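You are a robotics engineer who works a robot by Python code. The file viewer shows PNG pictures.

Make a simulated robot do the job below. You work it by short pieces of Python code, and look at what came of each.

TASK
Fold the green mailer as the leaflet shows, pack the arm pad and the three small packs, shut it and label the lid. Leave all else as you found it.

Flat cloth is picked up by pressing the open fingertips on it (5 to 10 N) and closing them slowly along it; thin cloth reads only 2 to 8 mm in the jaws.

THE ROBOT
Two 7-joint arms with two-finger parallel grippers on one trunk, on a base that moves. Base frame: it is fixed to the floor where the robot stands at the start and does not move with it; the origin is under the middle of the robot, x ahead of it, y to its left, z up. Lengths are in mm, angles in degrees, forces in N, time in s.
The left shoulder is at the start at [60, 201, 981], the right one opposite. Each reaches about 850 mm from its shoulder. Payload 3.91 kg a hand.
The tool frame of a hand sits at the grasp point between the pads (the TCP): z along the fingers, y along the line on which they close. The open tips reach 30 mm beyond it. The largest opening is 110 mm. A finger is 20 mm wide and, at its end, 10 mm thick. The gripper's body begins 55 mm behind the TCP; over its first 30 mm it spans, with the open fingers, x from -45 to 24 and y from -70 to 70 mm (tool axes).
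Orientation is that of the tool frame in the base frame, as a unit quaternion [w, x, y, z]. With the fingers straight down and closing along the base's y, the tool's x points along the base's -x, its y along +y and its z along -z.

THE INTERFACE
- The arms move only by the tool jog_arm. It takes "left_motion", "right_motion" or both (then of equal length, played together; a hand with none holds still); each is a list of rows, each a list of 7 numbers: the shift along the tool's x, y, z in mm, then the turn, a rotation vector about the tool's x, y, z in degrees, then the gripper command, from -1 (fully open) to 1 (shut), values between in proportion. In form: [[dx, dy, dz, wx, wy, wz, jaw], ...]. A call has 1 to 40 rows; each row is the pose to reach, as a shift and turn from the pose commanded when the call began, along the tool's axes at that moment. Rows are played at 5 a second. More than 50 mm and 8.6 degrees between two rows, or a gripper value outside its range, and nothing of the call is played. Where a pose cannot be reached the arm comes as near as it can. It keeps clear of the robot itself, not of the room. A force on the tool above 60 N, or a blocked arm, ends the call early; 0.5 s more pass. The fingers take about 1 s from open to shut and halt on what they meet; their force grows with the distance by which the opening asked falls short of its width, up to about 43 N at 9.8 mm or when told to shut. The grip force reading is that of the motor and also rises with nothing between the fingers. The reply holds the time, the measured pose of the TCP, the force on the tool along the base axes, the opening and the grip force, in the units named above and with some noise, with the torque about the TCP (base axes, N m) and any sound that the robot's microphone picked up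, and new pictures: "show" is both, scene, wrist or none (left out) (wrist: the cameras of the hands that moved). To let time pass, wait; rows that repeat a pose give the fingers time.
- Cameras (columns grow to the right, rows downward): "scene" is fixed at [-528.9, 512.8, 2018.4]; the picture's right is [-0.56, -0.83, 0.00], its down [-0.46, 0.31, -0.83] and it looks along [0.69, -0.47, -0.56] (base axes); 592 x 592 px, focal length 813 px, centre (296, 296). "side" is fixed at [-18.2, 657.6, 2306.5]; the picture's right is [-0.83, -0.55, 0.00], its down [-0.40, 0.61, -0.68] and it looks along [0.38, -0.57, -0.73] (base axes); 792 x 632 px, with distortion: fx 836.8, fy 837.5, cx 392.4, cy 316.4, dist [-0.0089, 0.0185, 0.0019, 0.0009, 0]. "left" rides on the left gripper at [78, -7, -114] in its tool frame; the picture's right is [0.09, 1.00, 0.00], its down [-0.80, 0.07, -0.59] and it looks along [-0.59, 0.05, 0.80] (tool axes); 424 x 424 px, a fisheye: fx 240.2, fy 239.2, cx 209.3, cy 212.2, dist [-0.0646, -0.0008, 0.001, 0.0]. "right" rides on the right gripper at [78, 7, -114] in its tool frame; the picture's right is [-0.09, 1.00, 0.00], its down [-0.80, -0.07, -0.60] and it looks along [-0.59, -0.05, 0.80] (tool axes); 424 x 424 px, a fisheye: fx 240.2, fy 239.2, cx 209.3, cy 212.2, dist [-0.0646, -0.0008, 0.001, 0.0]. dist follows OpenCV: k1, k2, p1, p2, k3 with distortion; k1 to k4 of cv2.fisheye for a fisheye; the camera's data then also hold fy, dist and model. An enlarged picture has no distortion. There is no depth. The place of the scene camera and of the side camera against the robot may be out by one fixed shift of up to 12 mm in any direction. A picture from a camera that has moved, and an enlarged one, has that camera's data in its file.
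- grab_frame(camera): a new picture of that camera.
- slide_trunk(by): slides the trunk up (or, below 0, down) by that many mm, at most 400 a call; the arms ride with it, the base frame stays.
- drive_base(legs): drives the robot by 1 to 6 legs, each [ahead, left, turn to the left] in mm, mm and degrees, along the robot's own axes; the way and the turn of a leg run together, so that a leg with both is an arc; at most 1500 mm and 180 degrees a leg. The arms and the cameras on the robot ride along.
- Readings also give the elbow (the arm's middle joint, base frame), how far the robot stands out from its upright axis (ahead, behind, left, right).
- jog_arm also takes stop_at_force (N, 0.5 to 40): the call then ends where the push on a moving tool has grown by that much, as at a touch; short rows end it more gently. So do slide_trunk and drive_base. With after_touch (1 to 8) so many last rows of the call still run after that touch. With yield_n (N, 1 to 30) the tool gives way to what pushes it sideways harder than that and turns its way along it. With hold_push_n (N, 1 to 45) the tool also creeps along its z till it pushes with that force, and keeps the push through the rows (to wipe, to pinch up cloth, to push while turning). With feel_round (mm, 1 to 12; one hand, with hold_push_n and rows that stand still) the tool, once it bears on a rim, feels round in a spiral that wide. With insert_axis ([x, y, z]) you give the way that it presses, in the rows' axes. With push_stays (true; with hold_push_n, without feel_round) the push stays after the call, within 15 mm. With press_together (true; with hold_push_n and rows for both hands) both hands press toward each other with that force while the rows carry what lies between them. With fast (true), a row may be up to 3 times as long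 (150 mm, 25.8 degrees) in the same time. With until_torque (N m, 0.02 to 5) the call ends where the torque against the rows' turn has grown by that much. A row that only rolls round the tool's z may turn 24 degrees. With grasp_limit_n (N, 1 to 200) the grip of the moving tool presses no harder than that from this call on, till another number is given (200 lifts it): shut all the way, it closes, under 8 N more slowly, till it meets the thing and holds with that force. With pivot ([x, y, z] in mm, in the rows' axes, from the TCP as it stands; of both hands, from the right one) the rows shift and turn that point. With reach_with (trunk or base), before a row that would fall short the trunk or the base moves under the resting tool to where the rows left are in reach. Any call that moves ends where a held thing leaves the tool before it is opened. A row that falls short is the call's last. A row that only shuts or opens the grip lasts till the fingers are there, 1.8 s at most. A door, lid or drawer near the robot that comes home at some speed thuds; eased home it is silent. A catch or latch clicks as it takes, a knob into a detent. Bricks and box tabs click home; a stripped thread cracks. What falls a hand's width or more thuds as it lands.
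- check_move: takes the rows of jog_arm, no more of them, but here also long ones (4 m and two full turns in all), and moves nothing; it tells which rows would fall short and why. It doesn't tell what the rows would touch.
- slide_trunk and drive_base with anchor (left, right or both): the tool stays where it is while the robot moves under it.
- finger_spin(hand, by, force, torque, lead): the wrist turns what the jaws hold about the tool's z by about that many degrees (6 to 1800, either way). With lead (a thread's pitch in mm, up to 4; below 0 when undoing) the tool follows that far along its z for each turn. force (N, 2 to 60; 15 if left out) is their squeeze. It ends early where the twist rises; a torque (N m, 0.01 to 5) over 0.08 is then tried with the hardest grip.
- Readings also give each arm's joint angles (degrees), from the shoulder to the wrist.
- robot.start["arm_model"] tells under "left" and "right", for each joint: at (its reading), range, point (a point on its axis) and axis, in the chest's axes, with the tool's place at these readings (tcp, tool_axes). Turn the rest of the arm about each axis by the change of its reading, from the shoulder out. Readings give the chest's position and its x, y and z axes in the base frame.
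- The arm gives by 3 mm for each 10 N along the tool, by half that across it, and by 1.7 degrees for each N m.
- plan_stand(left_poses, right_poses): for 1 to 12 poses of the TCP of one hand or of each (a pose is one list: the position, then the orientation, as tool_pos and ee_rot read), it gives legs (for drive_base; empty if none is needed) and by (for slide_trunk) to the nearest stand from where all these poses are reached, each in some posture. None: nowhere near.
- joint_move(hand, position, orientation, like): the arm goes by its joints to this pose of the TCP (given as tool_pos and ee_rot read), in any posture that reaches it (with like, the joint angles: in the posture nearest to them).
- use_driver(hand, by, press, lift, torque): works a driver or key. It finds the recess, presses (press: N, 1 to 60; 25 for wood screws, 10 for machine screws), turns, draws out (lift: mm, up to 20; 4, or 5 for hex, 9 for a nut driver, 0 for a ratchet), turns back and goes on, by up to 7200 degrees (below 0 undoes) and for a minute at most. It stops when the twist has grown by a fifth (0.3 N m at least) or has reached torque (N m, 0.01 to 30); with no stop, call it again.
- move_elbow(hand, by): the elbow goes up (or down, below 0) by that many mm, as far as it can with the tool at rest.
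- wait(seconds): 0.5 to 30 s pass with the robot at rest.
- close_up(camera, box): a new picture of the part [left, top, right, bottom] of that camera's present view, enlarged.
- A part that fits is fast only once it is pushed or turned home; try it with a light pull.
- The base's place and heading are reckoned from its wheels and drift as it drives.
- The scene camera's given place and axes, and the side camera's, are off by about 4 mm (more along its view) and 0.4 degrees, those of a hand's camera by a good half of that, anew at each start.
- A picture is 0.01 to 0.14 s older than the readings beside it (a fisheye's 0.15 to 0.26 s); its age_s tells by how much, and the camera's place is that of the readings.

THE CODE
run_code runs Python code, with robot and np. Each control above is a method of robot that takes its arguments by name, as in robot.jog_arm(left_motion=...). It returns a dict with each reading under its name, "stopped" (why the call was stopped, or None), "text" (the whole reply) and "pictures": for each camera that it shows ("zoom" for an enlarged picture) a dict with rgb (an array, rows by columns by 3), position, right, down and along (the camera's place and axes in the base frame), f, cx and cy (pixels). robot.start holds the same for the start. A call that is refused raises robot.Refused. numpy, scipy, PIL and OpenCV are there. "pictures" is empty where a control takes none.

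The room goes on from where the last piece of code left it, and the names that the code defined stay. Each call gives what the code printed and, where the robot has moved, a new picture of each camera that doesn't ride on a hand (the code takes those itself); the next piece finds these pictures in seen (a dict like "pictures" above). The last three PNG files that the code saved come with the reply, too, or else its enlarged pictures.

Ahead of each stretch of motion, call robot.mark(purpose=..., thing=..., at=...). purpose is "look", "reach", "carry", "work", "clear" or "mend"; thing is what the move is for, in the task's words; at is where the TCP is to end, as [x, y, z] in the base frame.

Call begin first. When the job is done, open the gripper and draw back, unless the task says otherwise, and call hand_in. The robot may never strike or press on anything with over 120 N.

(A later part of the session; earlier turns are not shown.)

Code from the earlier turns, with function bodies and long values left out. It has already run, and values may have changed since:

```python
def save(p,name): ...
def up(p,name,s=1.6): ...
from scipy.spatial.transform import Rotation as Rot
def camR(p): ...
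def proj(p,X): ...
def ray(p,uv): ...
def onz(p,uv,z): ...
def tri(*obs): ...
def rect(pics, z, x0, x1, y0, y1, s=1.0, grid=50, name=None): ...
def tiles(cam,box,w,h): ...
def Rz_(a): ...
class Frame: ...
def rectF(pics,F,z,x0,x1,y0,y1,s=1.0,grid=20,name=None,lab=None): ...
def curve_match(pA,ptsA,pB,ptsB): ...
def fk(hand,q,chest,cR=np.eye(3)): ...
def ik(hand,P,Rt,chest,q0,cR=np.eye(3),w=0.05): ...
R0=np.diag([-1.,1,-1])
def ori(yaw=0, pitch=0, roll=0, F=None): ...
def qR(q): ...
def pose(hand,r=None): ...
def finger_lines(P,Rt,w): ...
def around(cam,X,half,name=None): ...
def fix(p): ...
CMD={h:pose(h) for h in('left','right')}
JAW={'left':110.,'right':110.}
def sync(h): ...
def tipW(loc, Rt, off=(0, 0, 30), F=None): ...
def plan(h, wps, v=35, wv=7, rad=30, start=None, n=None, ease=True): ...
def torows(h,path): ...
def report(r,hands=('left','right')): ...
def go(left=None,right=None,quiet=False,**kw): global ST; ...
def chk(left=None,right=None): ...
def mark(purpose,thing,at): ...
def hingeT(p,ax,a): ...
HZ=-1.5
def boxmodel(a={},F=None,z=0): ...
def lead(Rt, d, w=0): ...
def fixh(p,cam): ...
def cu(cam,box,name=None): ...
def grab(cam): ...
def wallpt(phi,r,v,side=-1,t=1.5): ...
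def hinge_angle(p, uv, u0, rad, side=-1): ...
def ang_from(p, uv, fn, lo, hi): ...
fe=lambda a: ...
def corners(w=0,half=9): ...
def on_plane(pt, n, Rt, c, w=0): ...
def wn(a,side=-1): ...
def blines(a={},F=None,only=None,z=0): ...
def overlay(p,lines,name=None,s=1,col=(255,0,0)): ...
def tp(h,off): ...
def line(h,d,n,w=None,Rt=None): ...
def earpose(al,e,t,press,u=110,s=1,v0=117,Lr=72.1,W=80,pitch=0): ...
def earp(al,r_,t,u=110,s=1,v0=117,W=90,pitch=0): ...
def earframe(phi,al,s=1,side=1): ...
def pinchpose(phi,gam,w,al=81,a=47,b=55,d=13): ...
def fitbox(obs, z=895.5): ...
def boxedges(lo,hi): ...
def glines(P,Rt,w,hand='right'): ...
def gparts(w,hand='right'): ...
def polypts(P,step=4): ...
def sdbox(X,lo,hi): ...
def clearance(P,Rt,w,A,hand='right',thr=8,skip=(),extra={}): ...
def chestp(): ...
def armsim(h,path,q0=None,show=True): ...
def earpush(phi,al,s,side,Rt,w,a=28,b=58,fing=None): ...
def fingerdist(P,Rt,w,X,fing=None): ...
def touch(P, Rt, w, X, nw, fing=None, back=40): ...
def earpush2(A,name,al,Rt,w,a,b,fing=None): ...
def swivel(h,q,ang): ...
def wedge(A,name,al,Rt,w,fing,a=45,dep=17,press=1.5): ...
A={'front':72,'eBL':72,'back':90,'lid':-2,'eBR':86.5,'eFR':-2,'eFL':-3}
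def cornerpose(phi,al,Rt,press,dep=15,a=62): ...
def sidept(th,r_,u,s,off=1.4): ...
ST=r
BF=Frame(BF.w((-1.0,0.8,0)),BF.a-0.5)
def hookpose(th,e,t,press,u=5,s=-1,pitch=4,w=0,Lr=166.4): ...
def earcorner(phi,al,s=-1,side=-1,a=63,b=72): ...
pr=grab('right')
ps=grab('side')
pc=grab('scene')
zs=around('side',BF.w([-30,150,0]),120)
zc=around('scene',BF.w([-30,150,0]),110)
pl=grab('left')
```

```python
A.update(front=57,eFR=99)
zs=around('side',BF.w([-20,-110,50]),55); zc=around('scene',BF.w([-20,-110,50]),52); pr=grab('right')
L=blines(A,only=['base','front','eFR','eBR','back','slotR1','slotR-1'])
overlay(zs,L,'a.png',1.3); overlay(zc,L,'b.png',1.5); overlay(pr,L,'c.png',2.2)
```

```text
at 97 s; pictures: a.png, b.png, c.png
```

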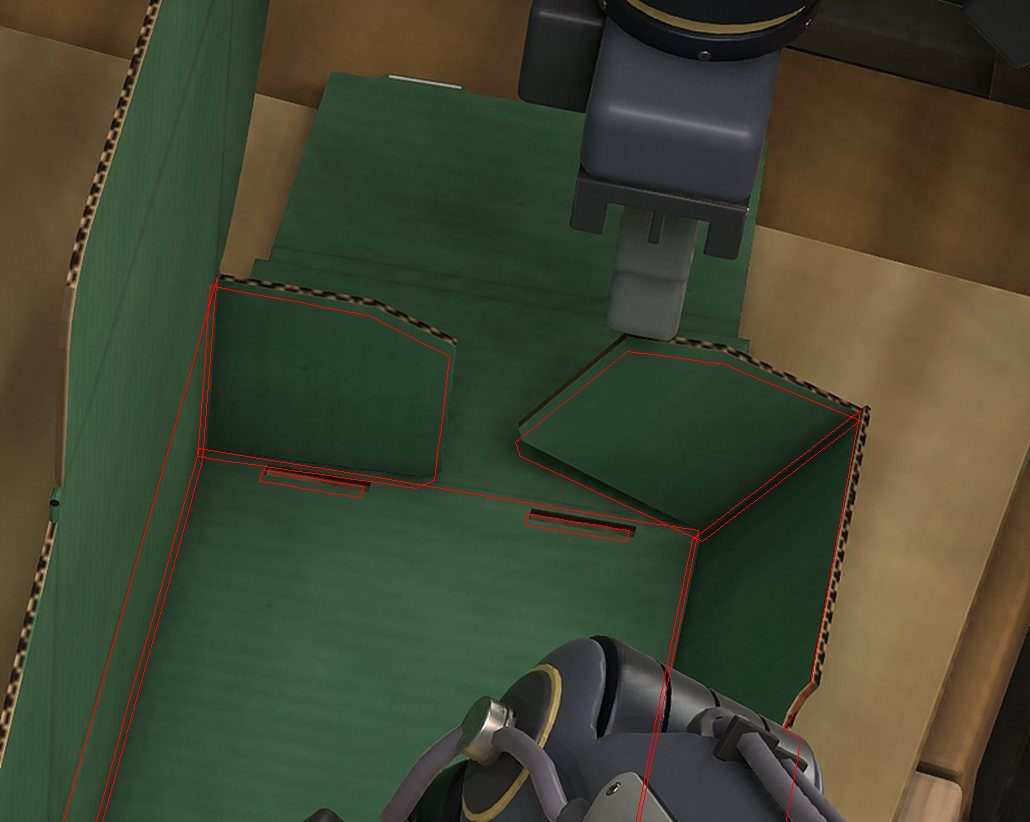

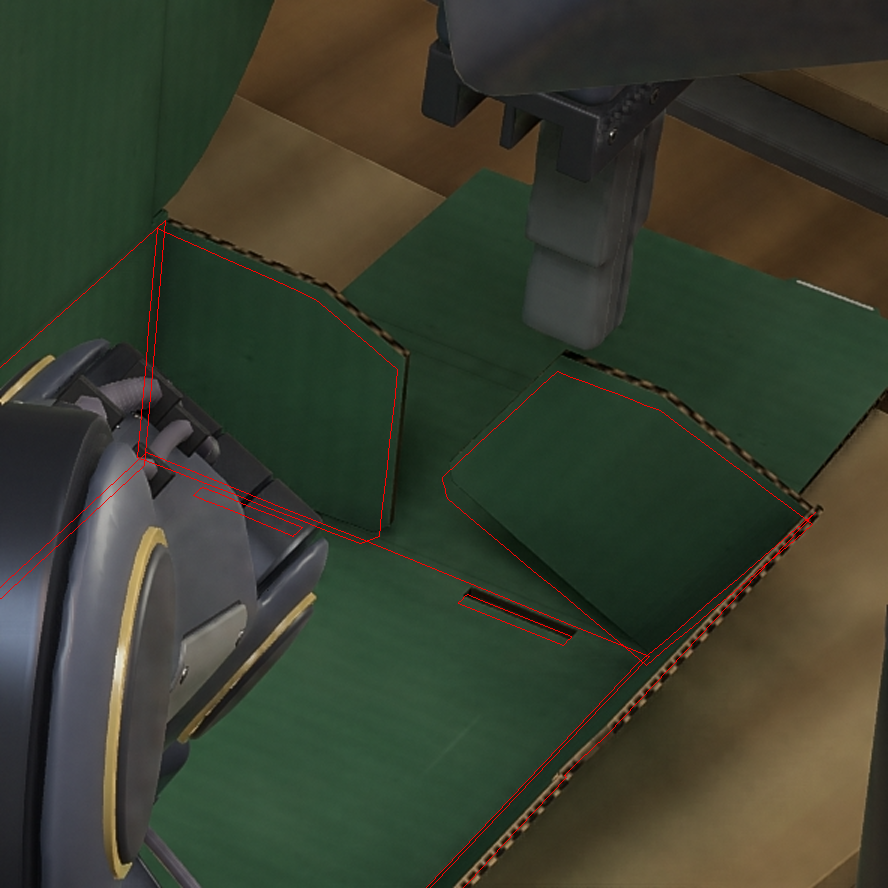

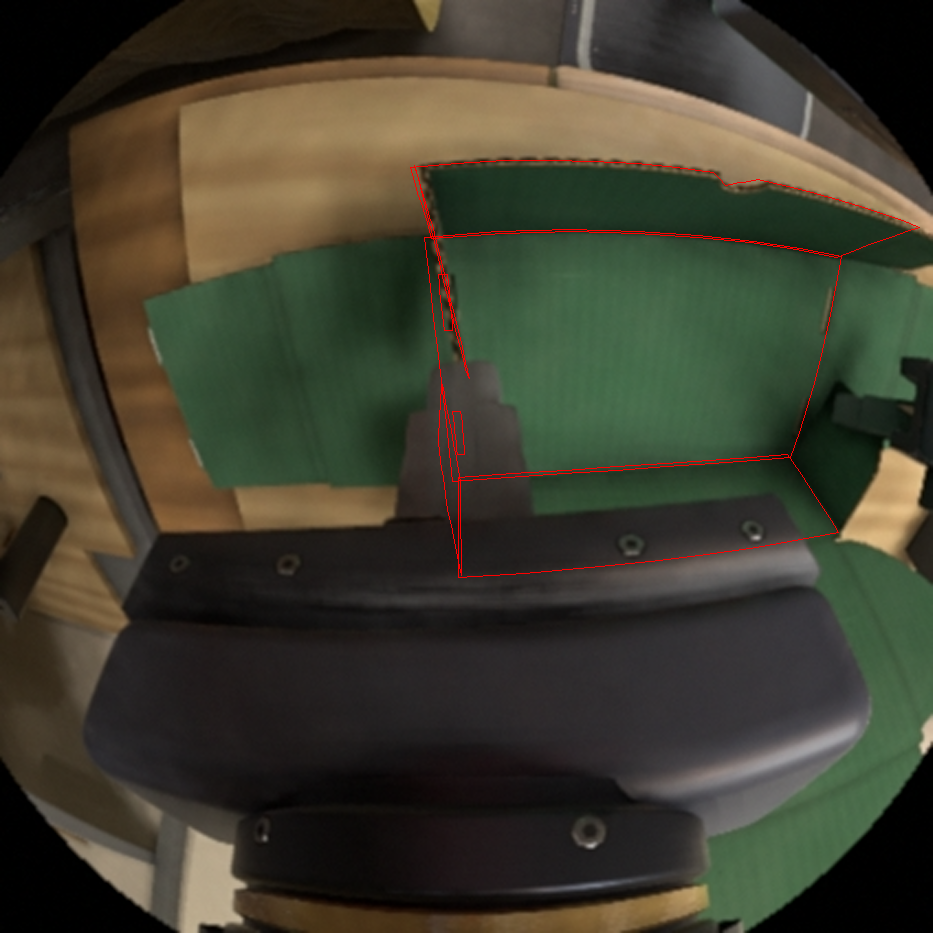

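```python
Pr,Rr=pose('right')
FL_=finger_lines(Pr,Rr,0.2)
zs2=around('side',BF.w([-40,-110,85]),26); zc2=around('scene',BF.w([-40,-110,85]),25)
overlay(zs2,list(FL_)+blines(A,only=['eFR','eBR'],z=HZ),'a.png',1.2); overlay(zc2,list(FL_)+blines(A,only=['eFR','eBR'],z=HZ),'b.png',1.5)
def un(uv,s): return (np.array(uv)+0.5)/s-0.5
for nm,a,b in [('FR tip corner',(629,336),(566,353)),('FR chamfer',(729,347),(672,394)),('FR root',(866,411),(820,511)),('BR tip',(456,342),(407,352)),('BR chamfer',(376,302),(327,283)),('BR root',(219,278),(165,219))]:
    X,res=tri((zs,un(a,1.3)),(zc,un(b,1.5))); print(nm,BF.l(X),res)
print(earcorner(57,99),earcorner(57,99,a=75.2,b=47))
```

```text
FR tip corner [ -50.9 -107.9   92.9] [0.4 0.4]
FR chamfer [ -79.3 -112.    90. ] [0. 0.]
FR root [-120.7 -115.6   69. ] [0.2 0.2]
BR tip [   0.7 -121.3   64. ] [0.2 0.2]
BR chamfer [  25.  -120.5   76.4] [0.2 0.2]
BR root [  71.  -115.1   81.4] [0. 0.]
[ -51.  -105.7   90.1] [ -78.3 -109.6   86.9]
at 97 s; pictures: a.png, b.png
```

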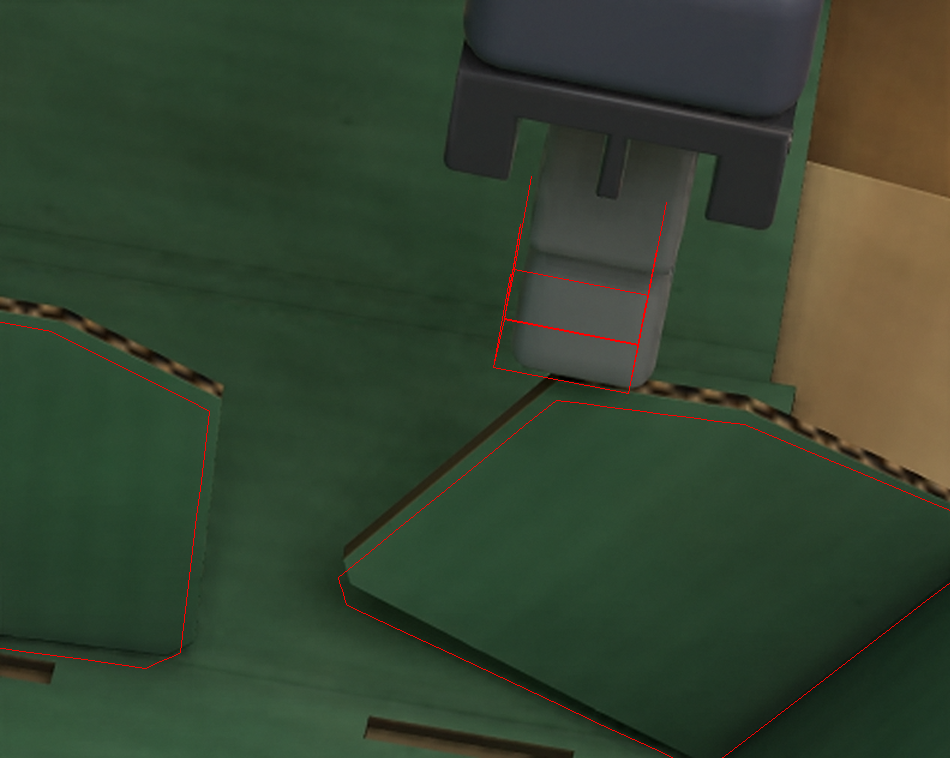

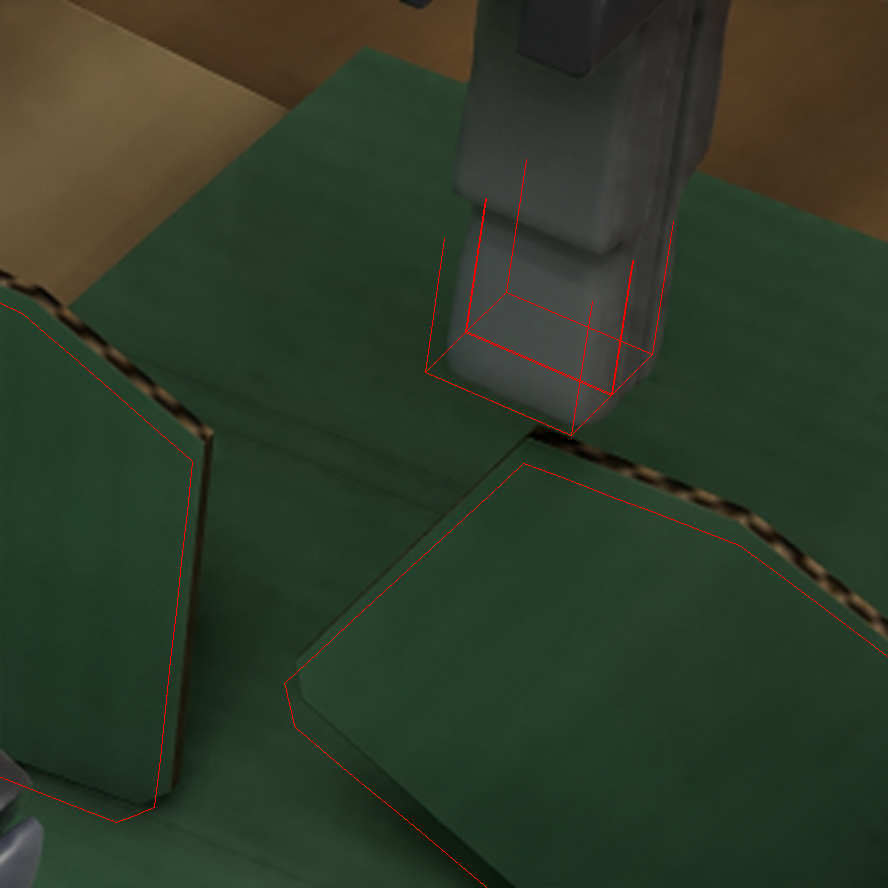

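```python
sync('right')
WK=60; OF=(0,WK/2+5,30)
def keeppose(phi,al,yaw,roll,dz=0,du=-1.5,dv=-1.2):
    c=earcorner(phi,al,a=77,b=47)+np.array([du,dv,dz]); Rt=ori(yaw,0,roll)
    return (tipW(c,Rt,OF),Rt,WK)
k0=keeppose(57,99,84,0,dz=6)
kmid=(k0[0]+np.array([0,0,6.]),ori(70,0.5,0),WK)
pa=plan('right',[kmid,k0],v=30,wv=8.2)
drag=[keeppose(57+(92-57)*s,99+(118-99)*s**1.5,84-14*s,-2*s) for s in np.linspace(0,1,11)[1:]]
chk(right=pa+drag); armsim('right',pa+drag)
for p in pa[::3]+[pa[-1]]: print(BF.l(p[0]+p[1]@np.array([0,p[2]/2+5,30])),BF.l(p[0]+p[1]@np.array([0,-p[2]/2-5,30])),p[2],clearance(*p,A))
for s,p in zip(np.linspace(0,1,11)[1:],drag): print(BF.l(p[0]+p[1]@np.array(OF)),BF.l(p[0]+p[1]@np.array([0,-WK/2-5,30])),clearance(*p,dict(A,front=57+35*s,eFR=99+19*s**1.5)))
```

```text
22 rows: every row is in reach
max err 0.0 tarp axis dist min 110 end q [ -17.7   12.   -41.8   90.8  -10.6   70.6 -100.4] elbow [-265.6   44.7  403.3]
[-52.2 -98.7 105.4] [ -51.2 -112.   105.4] 3.2765399055204822 []
[-57.2 -93.6 103.5] [ -42.2 -122.9  103.7] 22.935779338643375 []
[-67.9 -94.2 101.7] [ -27.8 -128.1  102. ] 42.59501877176627 []
[ -79.7 -103.4   99.2] [ -12.9 -124.3   99.2] 60.0 []
[ -80.8 -110.8   94.4] [ -11.2 -118.2   94.4] 60.0 ['eFR:tip+ 6']
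[ -75.4 -110.4   88.3] [  -6.  -119.4   88.6] ['eFR:tip+ 0']
[ -70.  -109.5   88. ] [  -0.9 -120.2   88.4] ['eFR:tip+ 0']
[ -64.8 -108.3   87.2] [   4.1 -120.7   88. ] ['eFR:tip+ 0']
[ -59.7 -107.    86.2] [   8.9 -121.1   87.1] ['eFR:tip+ 0']
[ -54.8 -105.5   84.8] [  13.4 -121.2   86. ] ['eFR:tip+ 0']
[ -50.  -103.8   83.1] [  17.7 -121.2   84.6] ['eFR:tip+ 0']
[ -45.5 -102.    81.2] [  21.8 -121.1   82.9] ['eFR:tip+ 0']
[ -41.3 -100.1   79. ] [  25.6 -120.8   80.9] ['eFR:tip+ 0', 'eBR:tip- 7']
[-37.3 -98.2  76.6] [  29.  -120.5   78.8] ['eFR:tip+ -0', 'eBR:tip- 5']
[-33.6 -96.1  74. ] [  32.1 -120.1   76.4] ['lid:body 6', 'eFR:tip+ -1', 'eBR:tip- 2', 'flR:body 6']
at 97 s; pictures: scene, side
```

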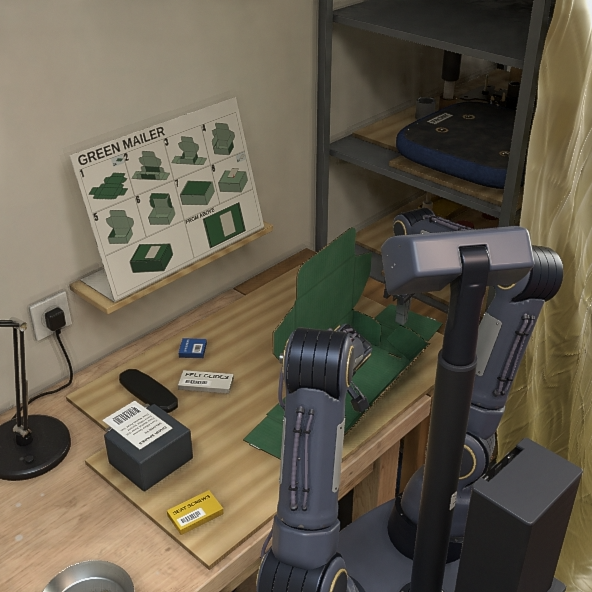

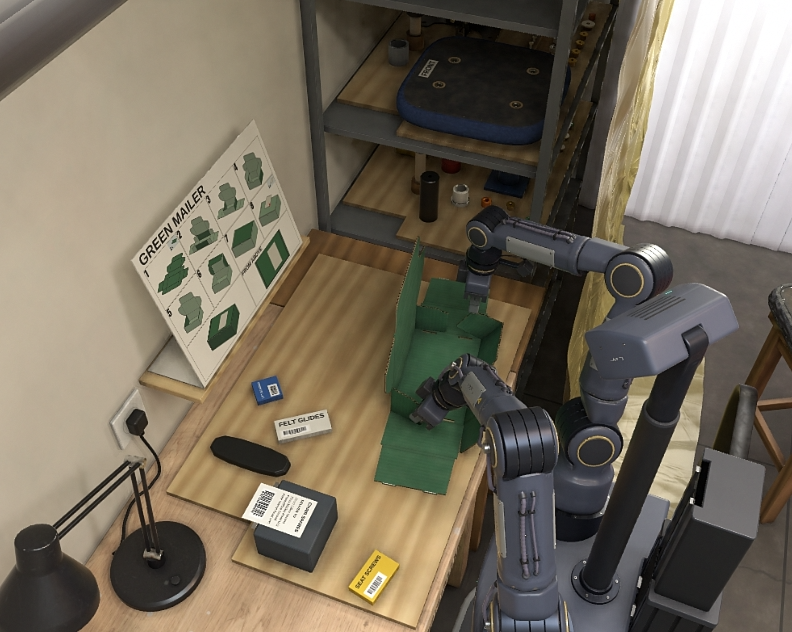

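```python
mark('reach','green mailer: front wall by its right ear',pa[-1][0])
r=go(right=pa,show='wrist')
pr=fixh(fix(r['pictures']['right']),'right')
Pr,Rr=pose('right'); FL_=finger_lines(Pr,Rr,r['right_width'])
overlay(pr,list(FL_)+blines(A,only=['eFR','eBR','front','back'],z=HZ),'c.png',2.2)
zs2=around('side',BF.w([-40,-110,85]),36); zc2=around('scene',BF.w([-40,-110,85]),35)
overlay(zs2,list(FL_)+blines(A,only=['eFR','eBR'],z=HZ),'a.png',1.2); overlay(zc2,list(FL_)+blines(A,only=['eFR','eBR'],z=HZ),'b.png',1.5)
print(tp('right',OF))
```

```text
t 99.8 stopped: None
  right tip [ -46.1 -113.4   94. ] err [-0.2  0.8 -0.4] 0.6 deg F [-0.6  1.  -0.1] w 60.0 gf 0.0 elb [-312.    34.5  404.1]
  > right joints allow a turn about the tool's z of: [330.0, -60.0]
  > stops so far: 1
[ -80.9 -109.7   93.9]
at 100 s; pictures: scene, side, c.png, a.png, b.png
```

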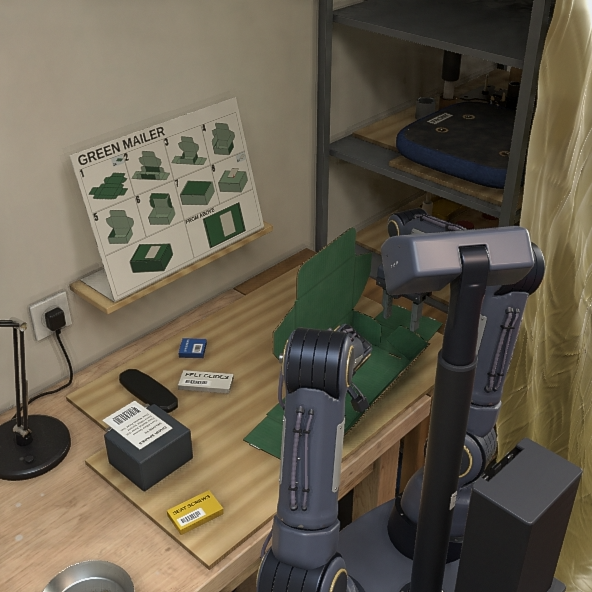

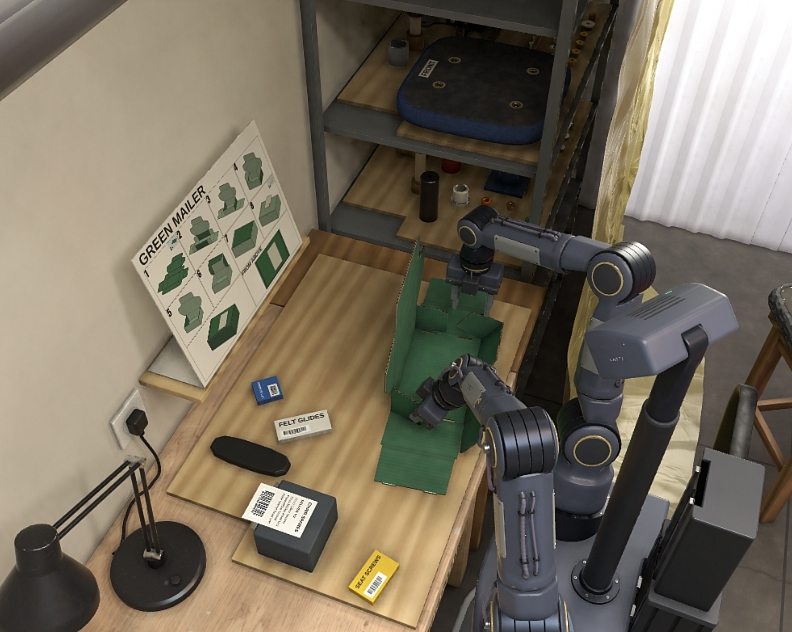

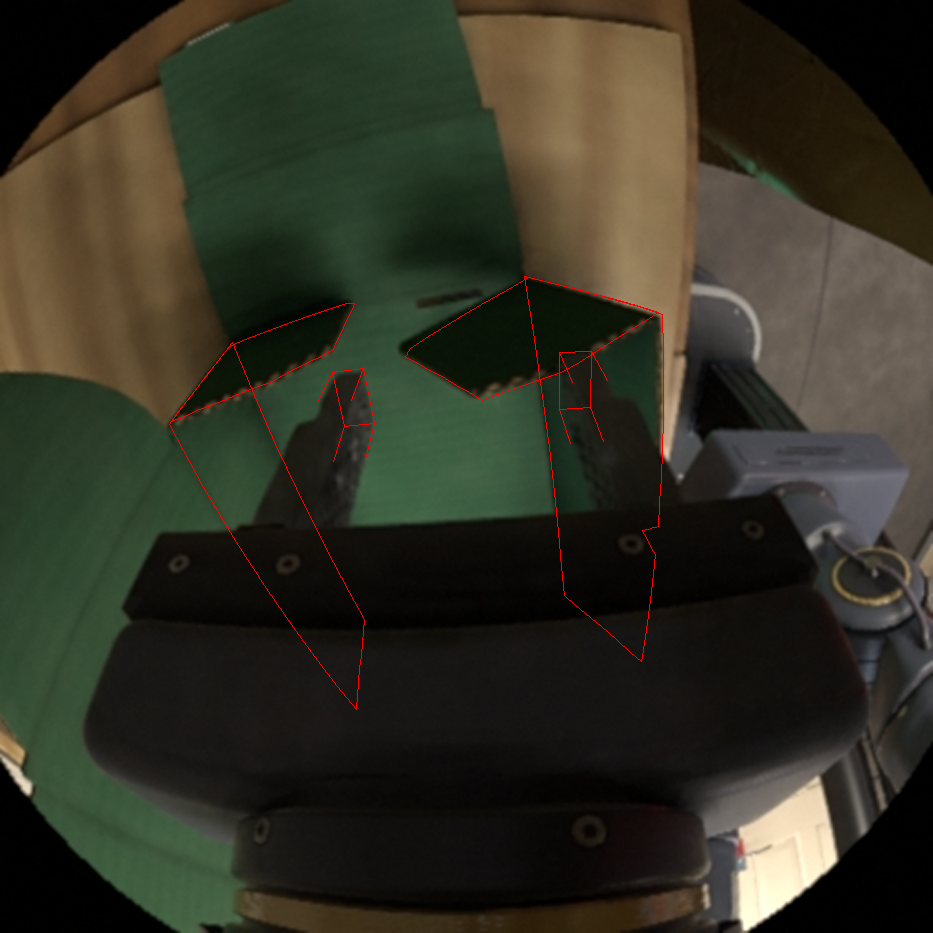

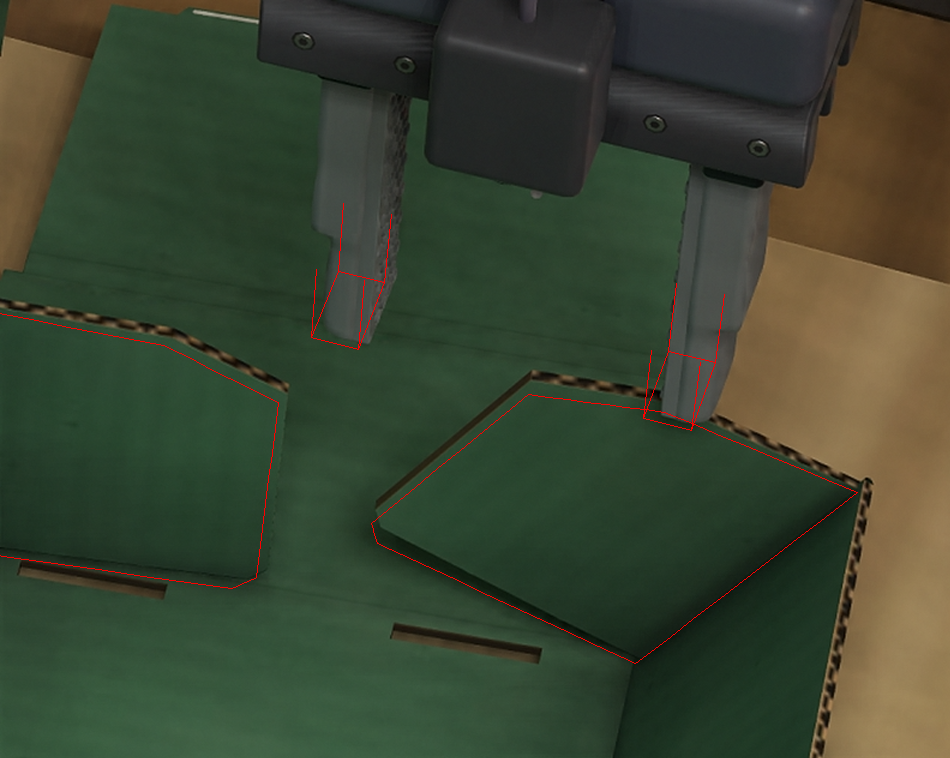

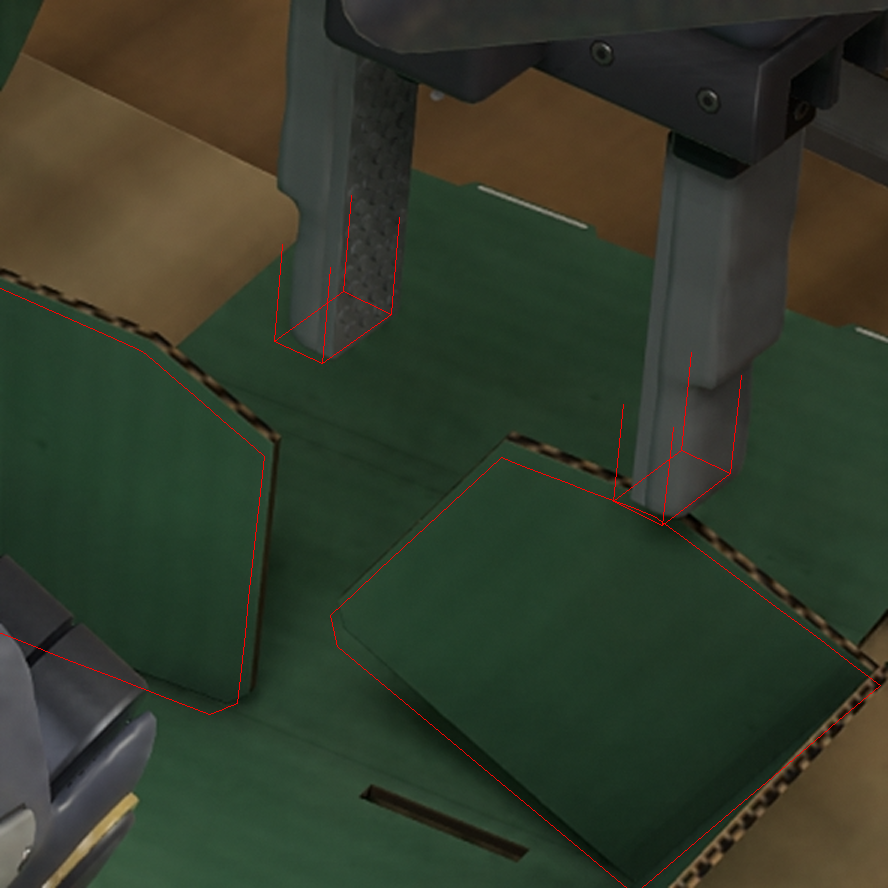

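```python
S_=np.array([0,0,0,0.05,0.15,0.27,0.39,0.51,0.63,0.75,0.86,0.95,1.0,1.0])
drag=[keeppose(57+(92-57)*s,99+(118-99)*s**1.5,84-14*s,-2*s,dz=6,du=0.5,dv=-1.5) for s in S_]
mark('work','green mailer: front wall upright',drag[-1][0]-np.array([0,0,6]))
r=go(right=drag,hold_push_n=12,show='wrist')
report(r,('left',))
pr=fixh(fix(r['pictures']['right']),'right')
Pr,Rr=pose('right'); FL_=finger_lines(Pr,Rr,r['right_width'])
A.update(front=91,eFR=118)
overlay(pr,list(FL_)+blines(A,only=['eFR','eBR','front','back'],z=HZ),'c.png',2.2)
zs2=around('side',BF.w([0,-100,60]),50); zc2=around('scene',BF.w([0,-100,60]),50)
overlay(zs2,list(FL_)+blines(A,only=['eFR','eBR'],z=HZ),'a.png',1.2); overlay(zc2,list(FL_)+blines(A,only=['eFR','eBR'],z=HZ),'b.png',1.5)
print(tp('right',OF),tp('right',(0,-35,30)),BF.R.T@np.array(r['right_torque']))
```

```text
t 102.8 stopped: None
  right tip [   0.2 -107.9   73.3] err [0. 0. 0.] 0.0 deg F [-0.5 -2.3  9.7] w 59.9 gf 0.0 elb [-264.9   40.6  400.8]
  > right joints allow a turn about the tool's z of: [300.0, -70.0]
  > stops so far: 1
t 102.8 stopped: None
  left tip [ 24.2 135.2  18.1] err [-0.3 -0.   6.8] 0.7 deg F [ 2.   0.2 16.6] w 2.2 gf 42.7 elb [-183.2  417.   393.7]
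  > right joints allow a turn about the tool's z of: [300.0, -70.0]
  > stops so far: 1
[-32.7 -96.   72.3] [  33.1 -119.8   74.3] [0.1 0.4 0.1]
at 103 s; pictures: scene, side, c.png, a.png, b.png
```

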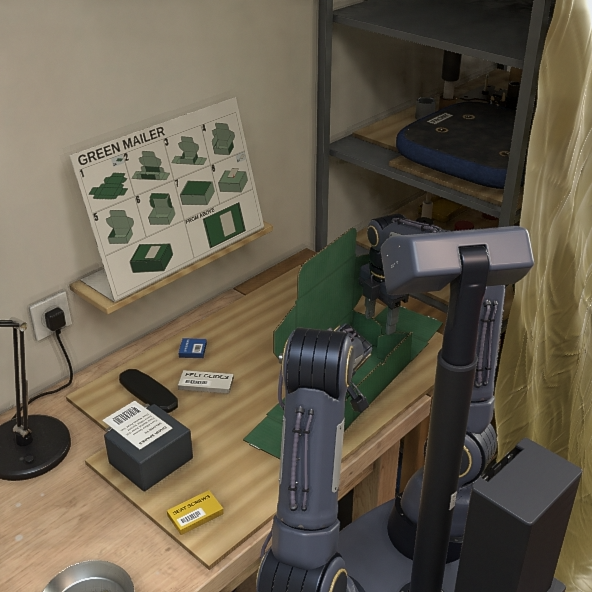

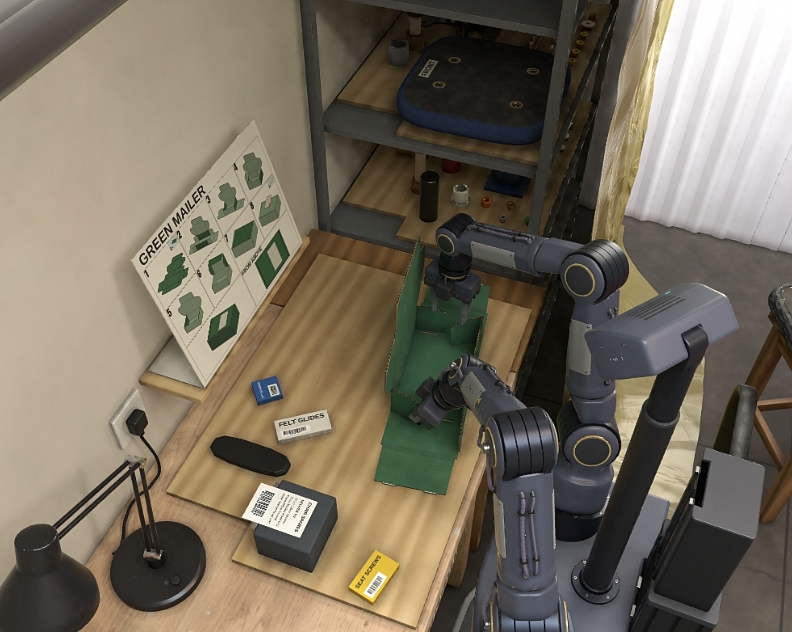

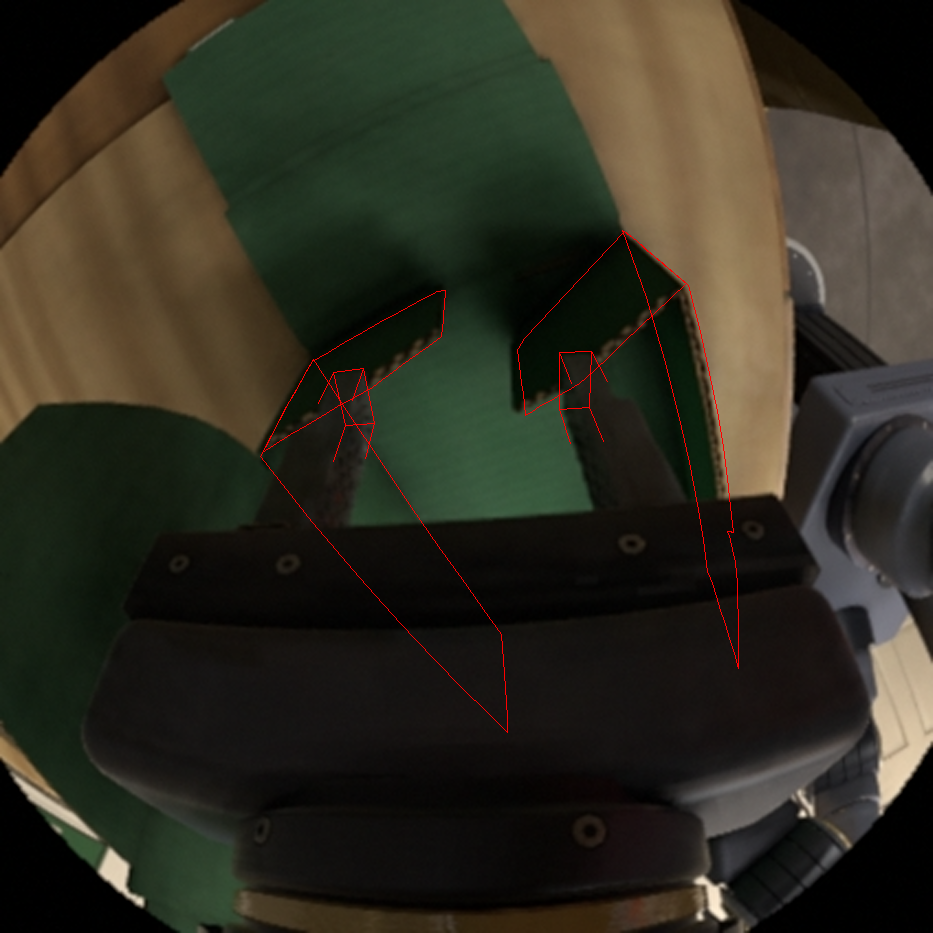

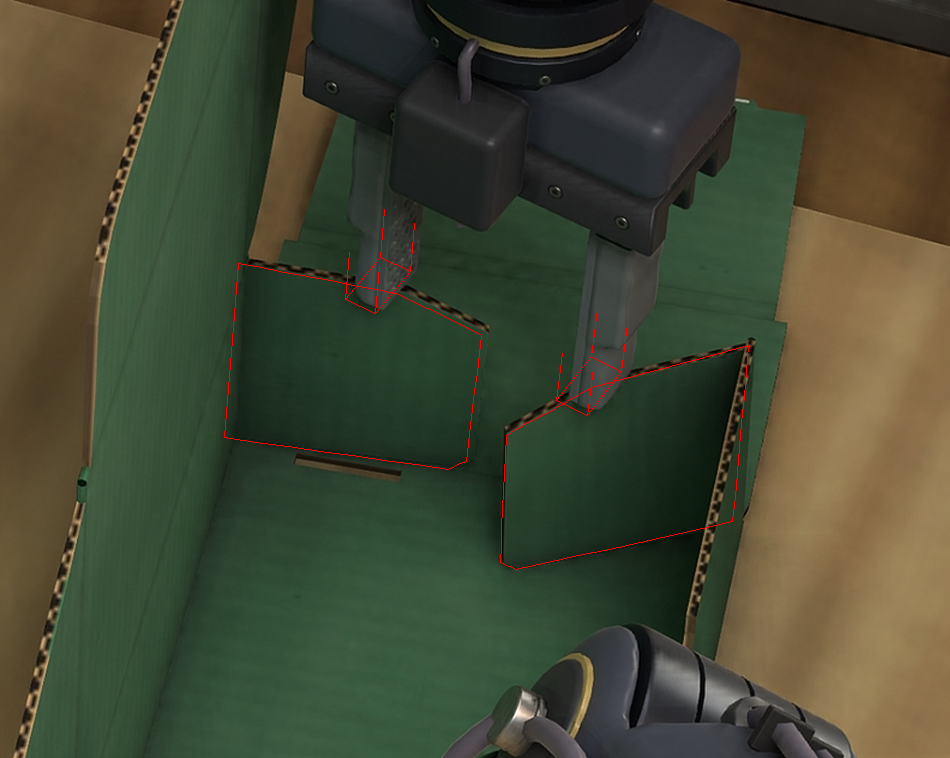

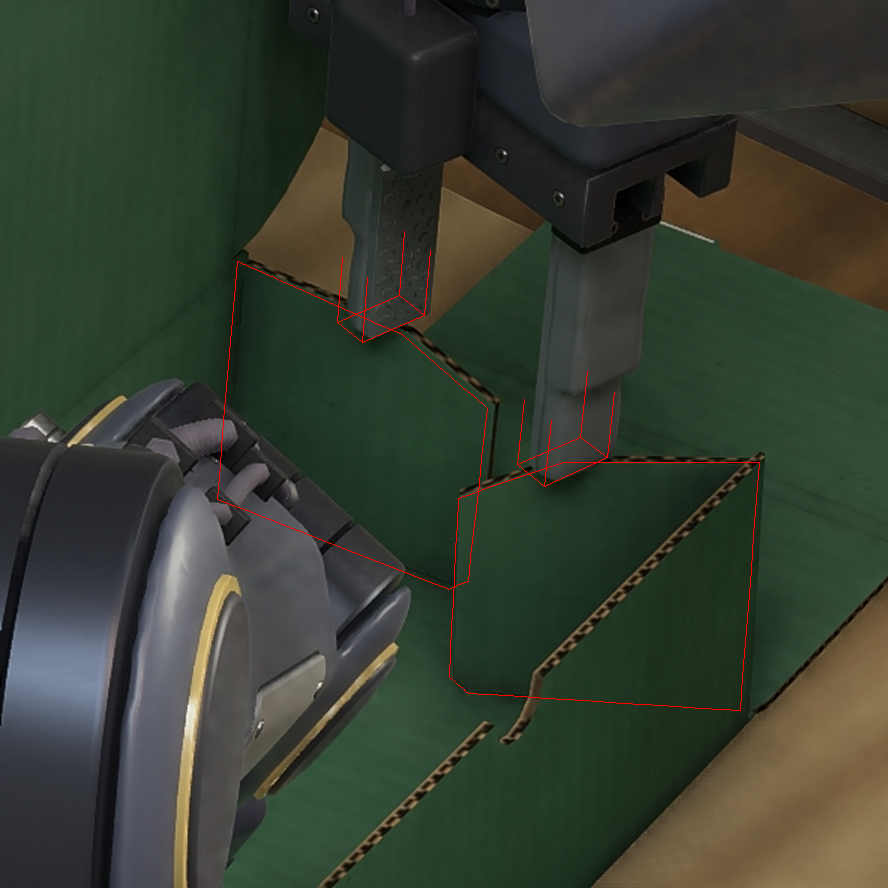

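```python
def rollabout(h,off,deg,d=(0,0,0),w=None,ax='x'):
    P,Rt=CMD[h]; X=P+Rt@np.array(off,float); R2=Rt@Rot.from_euler(ax,deg,degrees=True).as_matrix()
    return (X+BF.R@np.array(d,float)-R2@np.array(off,float),R2,JAW[h] if w is None else w)
t=rollabout('right',OF,3.4); print(BF.l(t[0]+t[1]@np.array([0,-35,30])),BF.l(t[0]+t[1]@np.array(OF)))
sg=1 if BF.l(t[0]+t[1]@np.array([0,-35,30]))[2]>75 else -1
rows=[rollabout('right',OF,sg*3.4*s) for s in (0.35,0.7,1,1,1)]
mark('work','green mailer: hold it down by the right ears',rows[-1][0])
r=go(right=rows,hold_push_n=32,push_stays=True)
print(tp('right',OF),tp('right',(0,-35,30)),BF.R.T@np.array(r['right_torque'])); report(r,('left',))
```

```text
[  32.9 -119.8   78.4] [-32.7 -96.   72.3]
t 104.0 stopped: None
  right tip [   0.3 -108.4   73.8] err [0. 0. 0.] 0.0 deg F [ 0.1 -2.9 33.1] w 59.5 gf 0.0 elb [-273.1   41.3  402.1]
  > right joints allow a turn about the tool's z of: [310.0, -70.0]
  > stops so far: 1
[-32.6 -96.7  71.3] [  33.2 -120.1   76.3] [0.1 1.1 0.1]
t 104.0 stopped: None
  left tip [ 26.2 134.5  19.8] err [ 1.7 -0.7  8.5] 0.6 deg F [ 1.9 -1.1 16.5] w 2.2 gf 43.3 elb [-183.3  416.7  389.5]
  > right joints allow a turn about the tool's z of: [310.0, -70.0]
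  > stops so far: 1
at 104 s; pictures: scene, side
```

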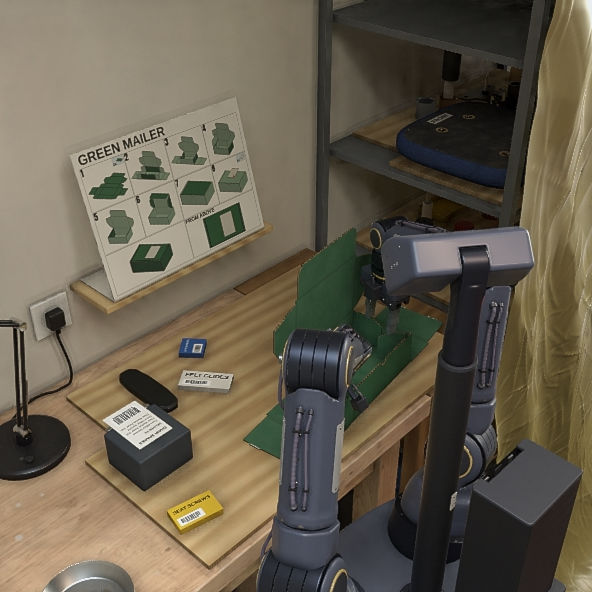

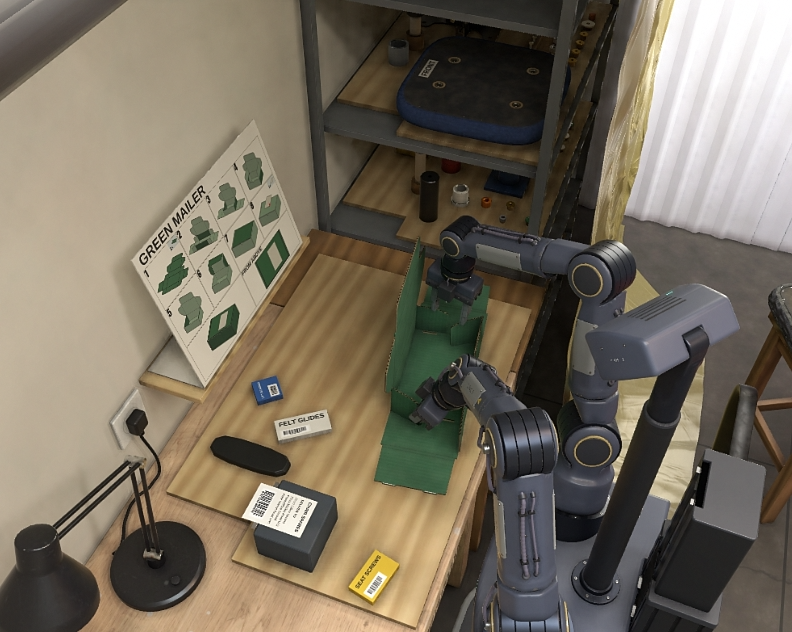

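```python
print(ST['chest position'],ST['chest axes'],ST['robot x, y, heading'],ST['left_joint angles'],ST['left_torque'])
A.update(front=93,back=91)
zs=around('side',BF.w([0,120,50]),85); pl=grab('left'); pr=grab('right')
overlay(zs,blines(A,z=HZ),'a.png',1.3); overlay(pl,blines(A,z=0,only=['base','oL','iL','slotL1','slotL-1','eBL','eFL','front']),'b.png',2.2)
overlay(pr,blines(A,z=HZ,only=['eFR','eBR','front','back','oR','iR','flR']),'c.png',2.2)
```

```text
[83.4, -141.5, 981.6] [[0.982, 0.1891, 0.0004], [-0.1891, 0.982, -0.0001], [-0.0004, 0.0, 1.0]] [84.4, -138.6, 10.8] [-68.7, 42.6, -13.7, 98.0, -36.2, 42.1, 71.6] [0.22, 0.1, 0.06]
at 104 s; pictures: a.png, b.png, c.png
```

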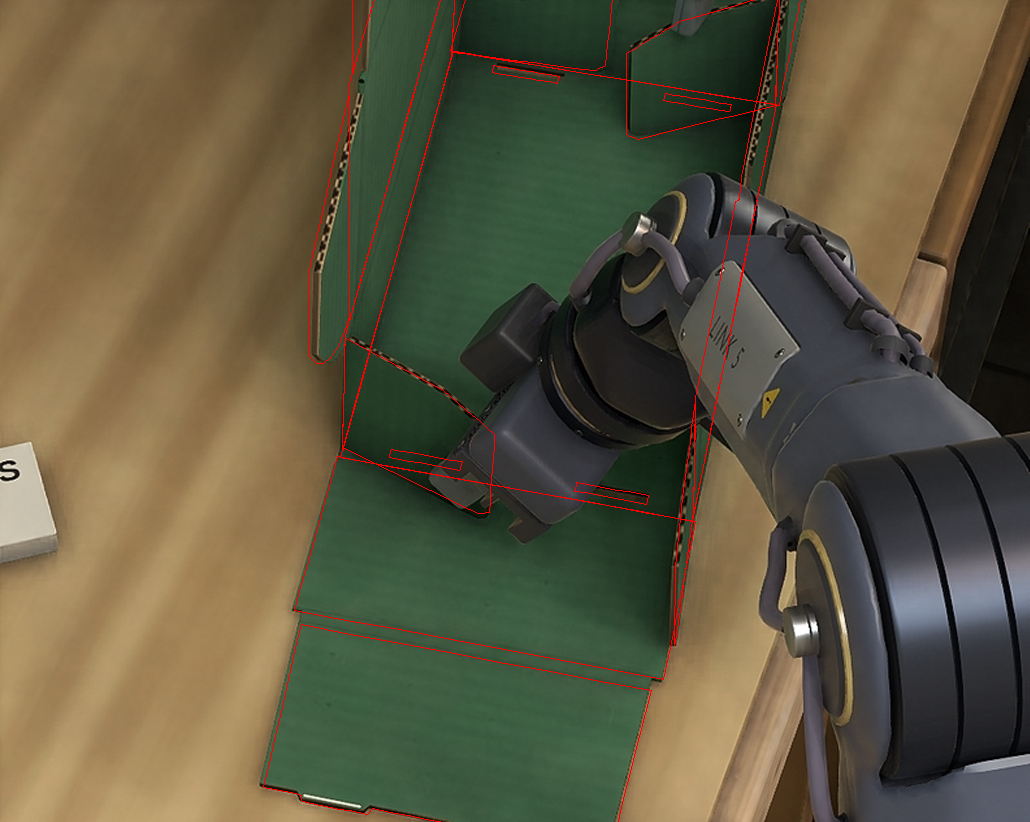

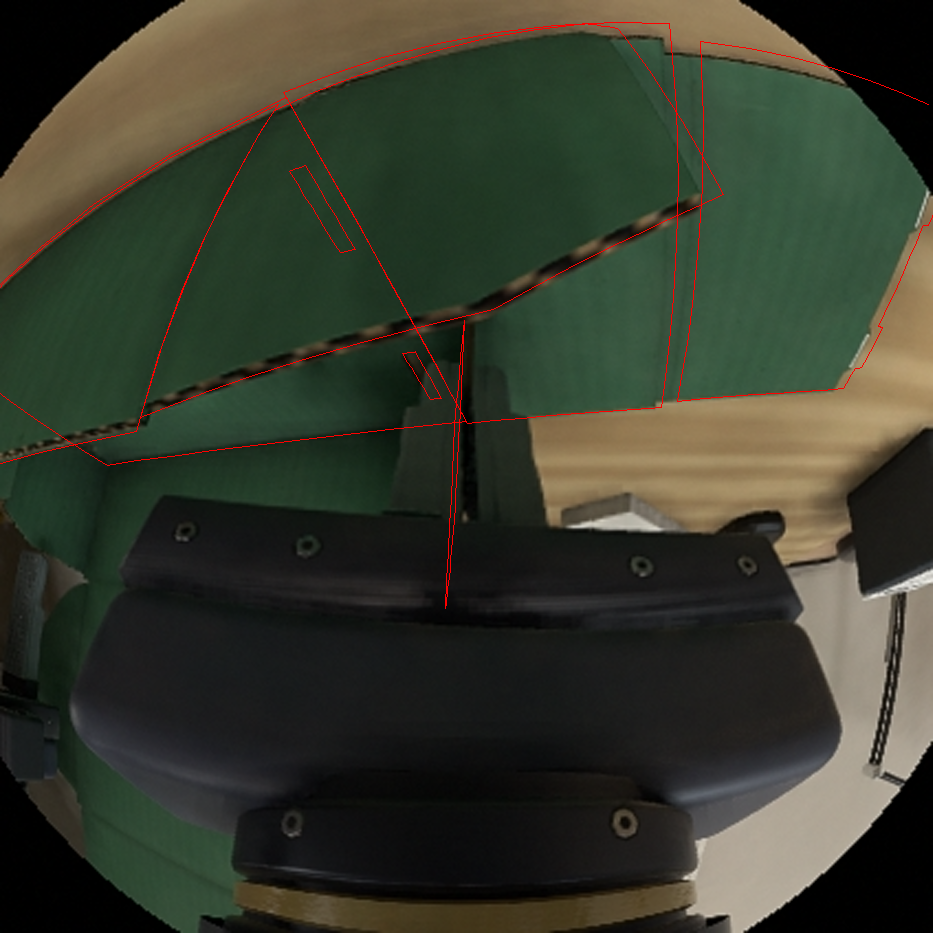

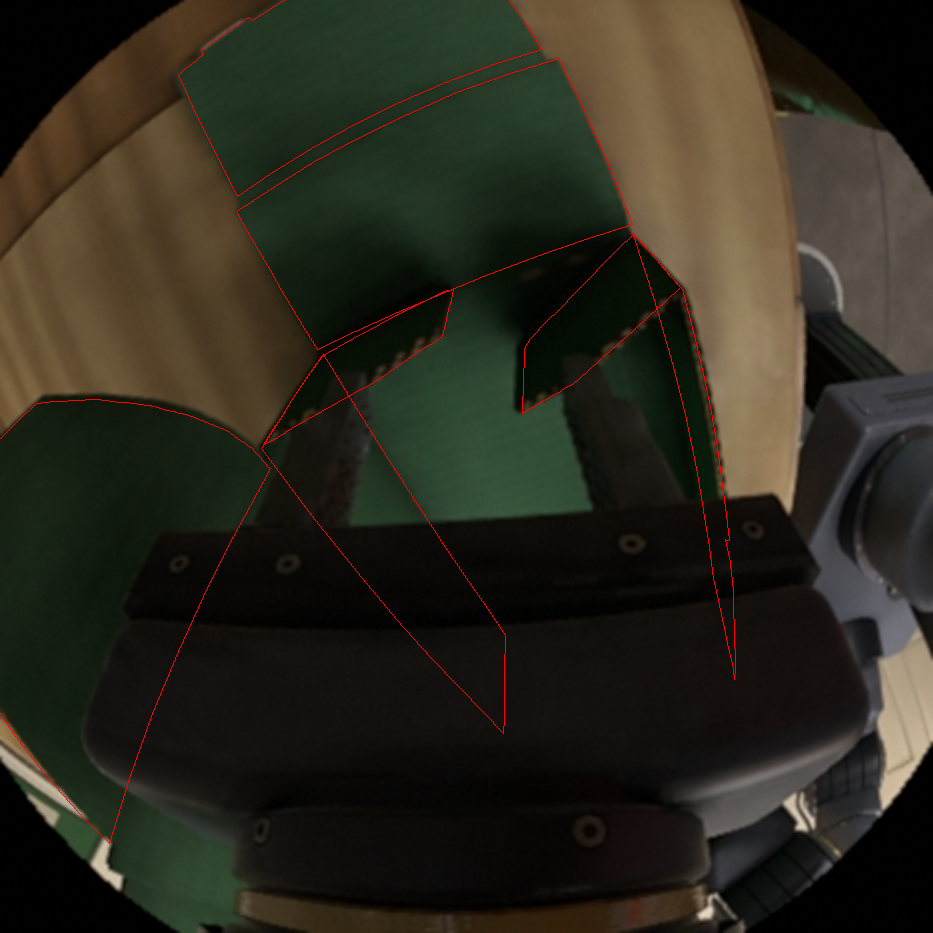

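```python
Pl,Rl=pose('left'); print(Rot.from_matrix(BF.R.T@Rl@R0.T).as_euler('ZYX',degrees=True))
zs=around('side',BF.w([20,140,30]),30); overlay(zs,list(finger_lines(Pl,Rl,2.4))+blines(A,z=0,only=['oL','eBL','base']),'a.png',1.2)
A1=dict(A,back=89.5)
wps=[]
for al,yaw,w,a in [(80,-14,26,26),(100,-10,40,34),(120,-6,40,40),(140,-3,40,42),(155,0,40,42),(165,0,40,42)]:
    p=earpush2(A1,'eBL',al,ori(yaw,26,0),w,a,52,1); wps.append(p)
    print(al,BF.l(p[0]+p[1][:,2]*30),clearance(*p,dict(A1,eBL=al),'left'))
```

```text
[-19.8 -29.9   0.4]
80 [ 22.2 115.5  24.9] ['eBL:tip+ 0,fin+ 1']
100 [19.5 92.2 33. ] ['eBL:tip+ 0,fin+ 3']
120 [23.7 75.3 38.9] ['eBL:tip+ 1,fin+ 6']
140 [33.3 59.5 40.9] ['eBL:tip+ 0,fin+ 8']
155 [44.4 49.7 40.8] ['eBL:tip+ 0']
165 [52.4 44.7 40.7] ['eBL:tip+ 1']
at 104 s; pictures: a.png
```

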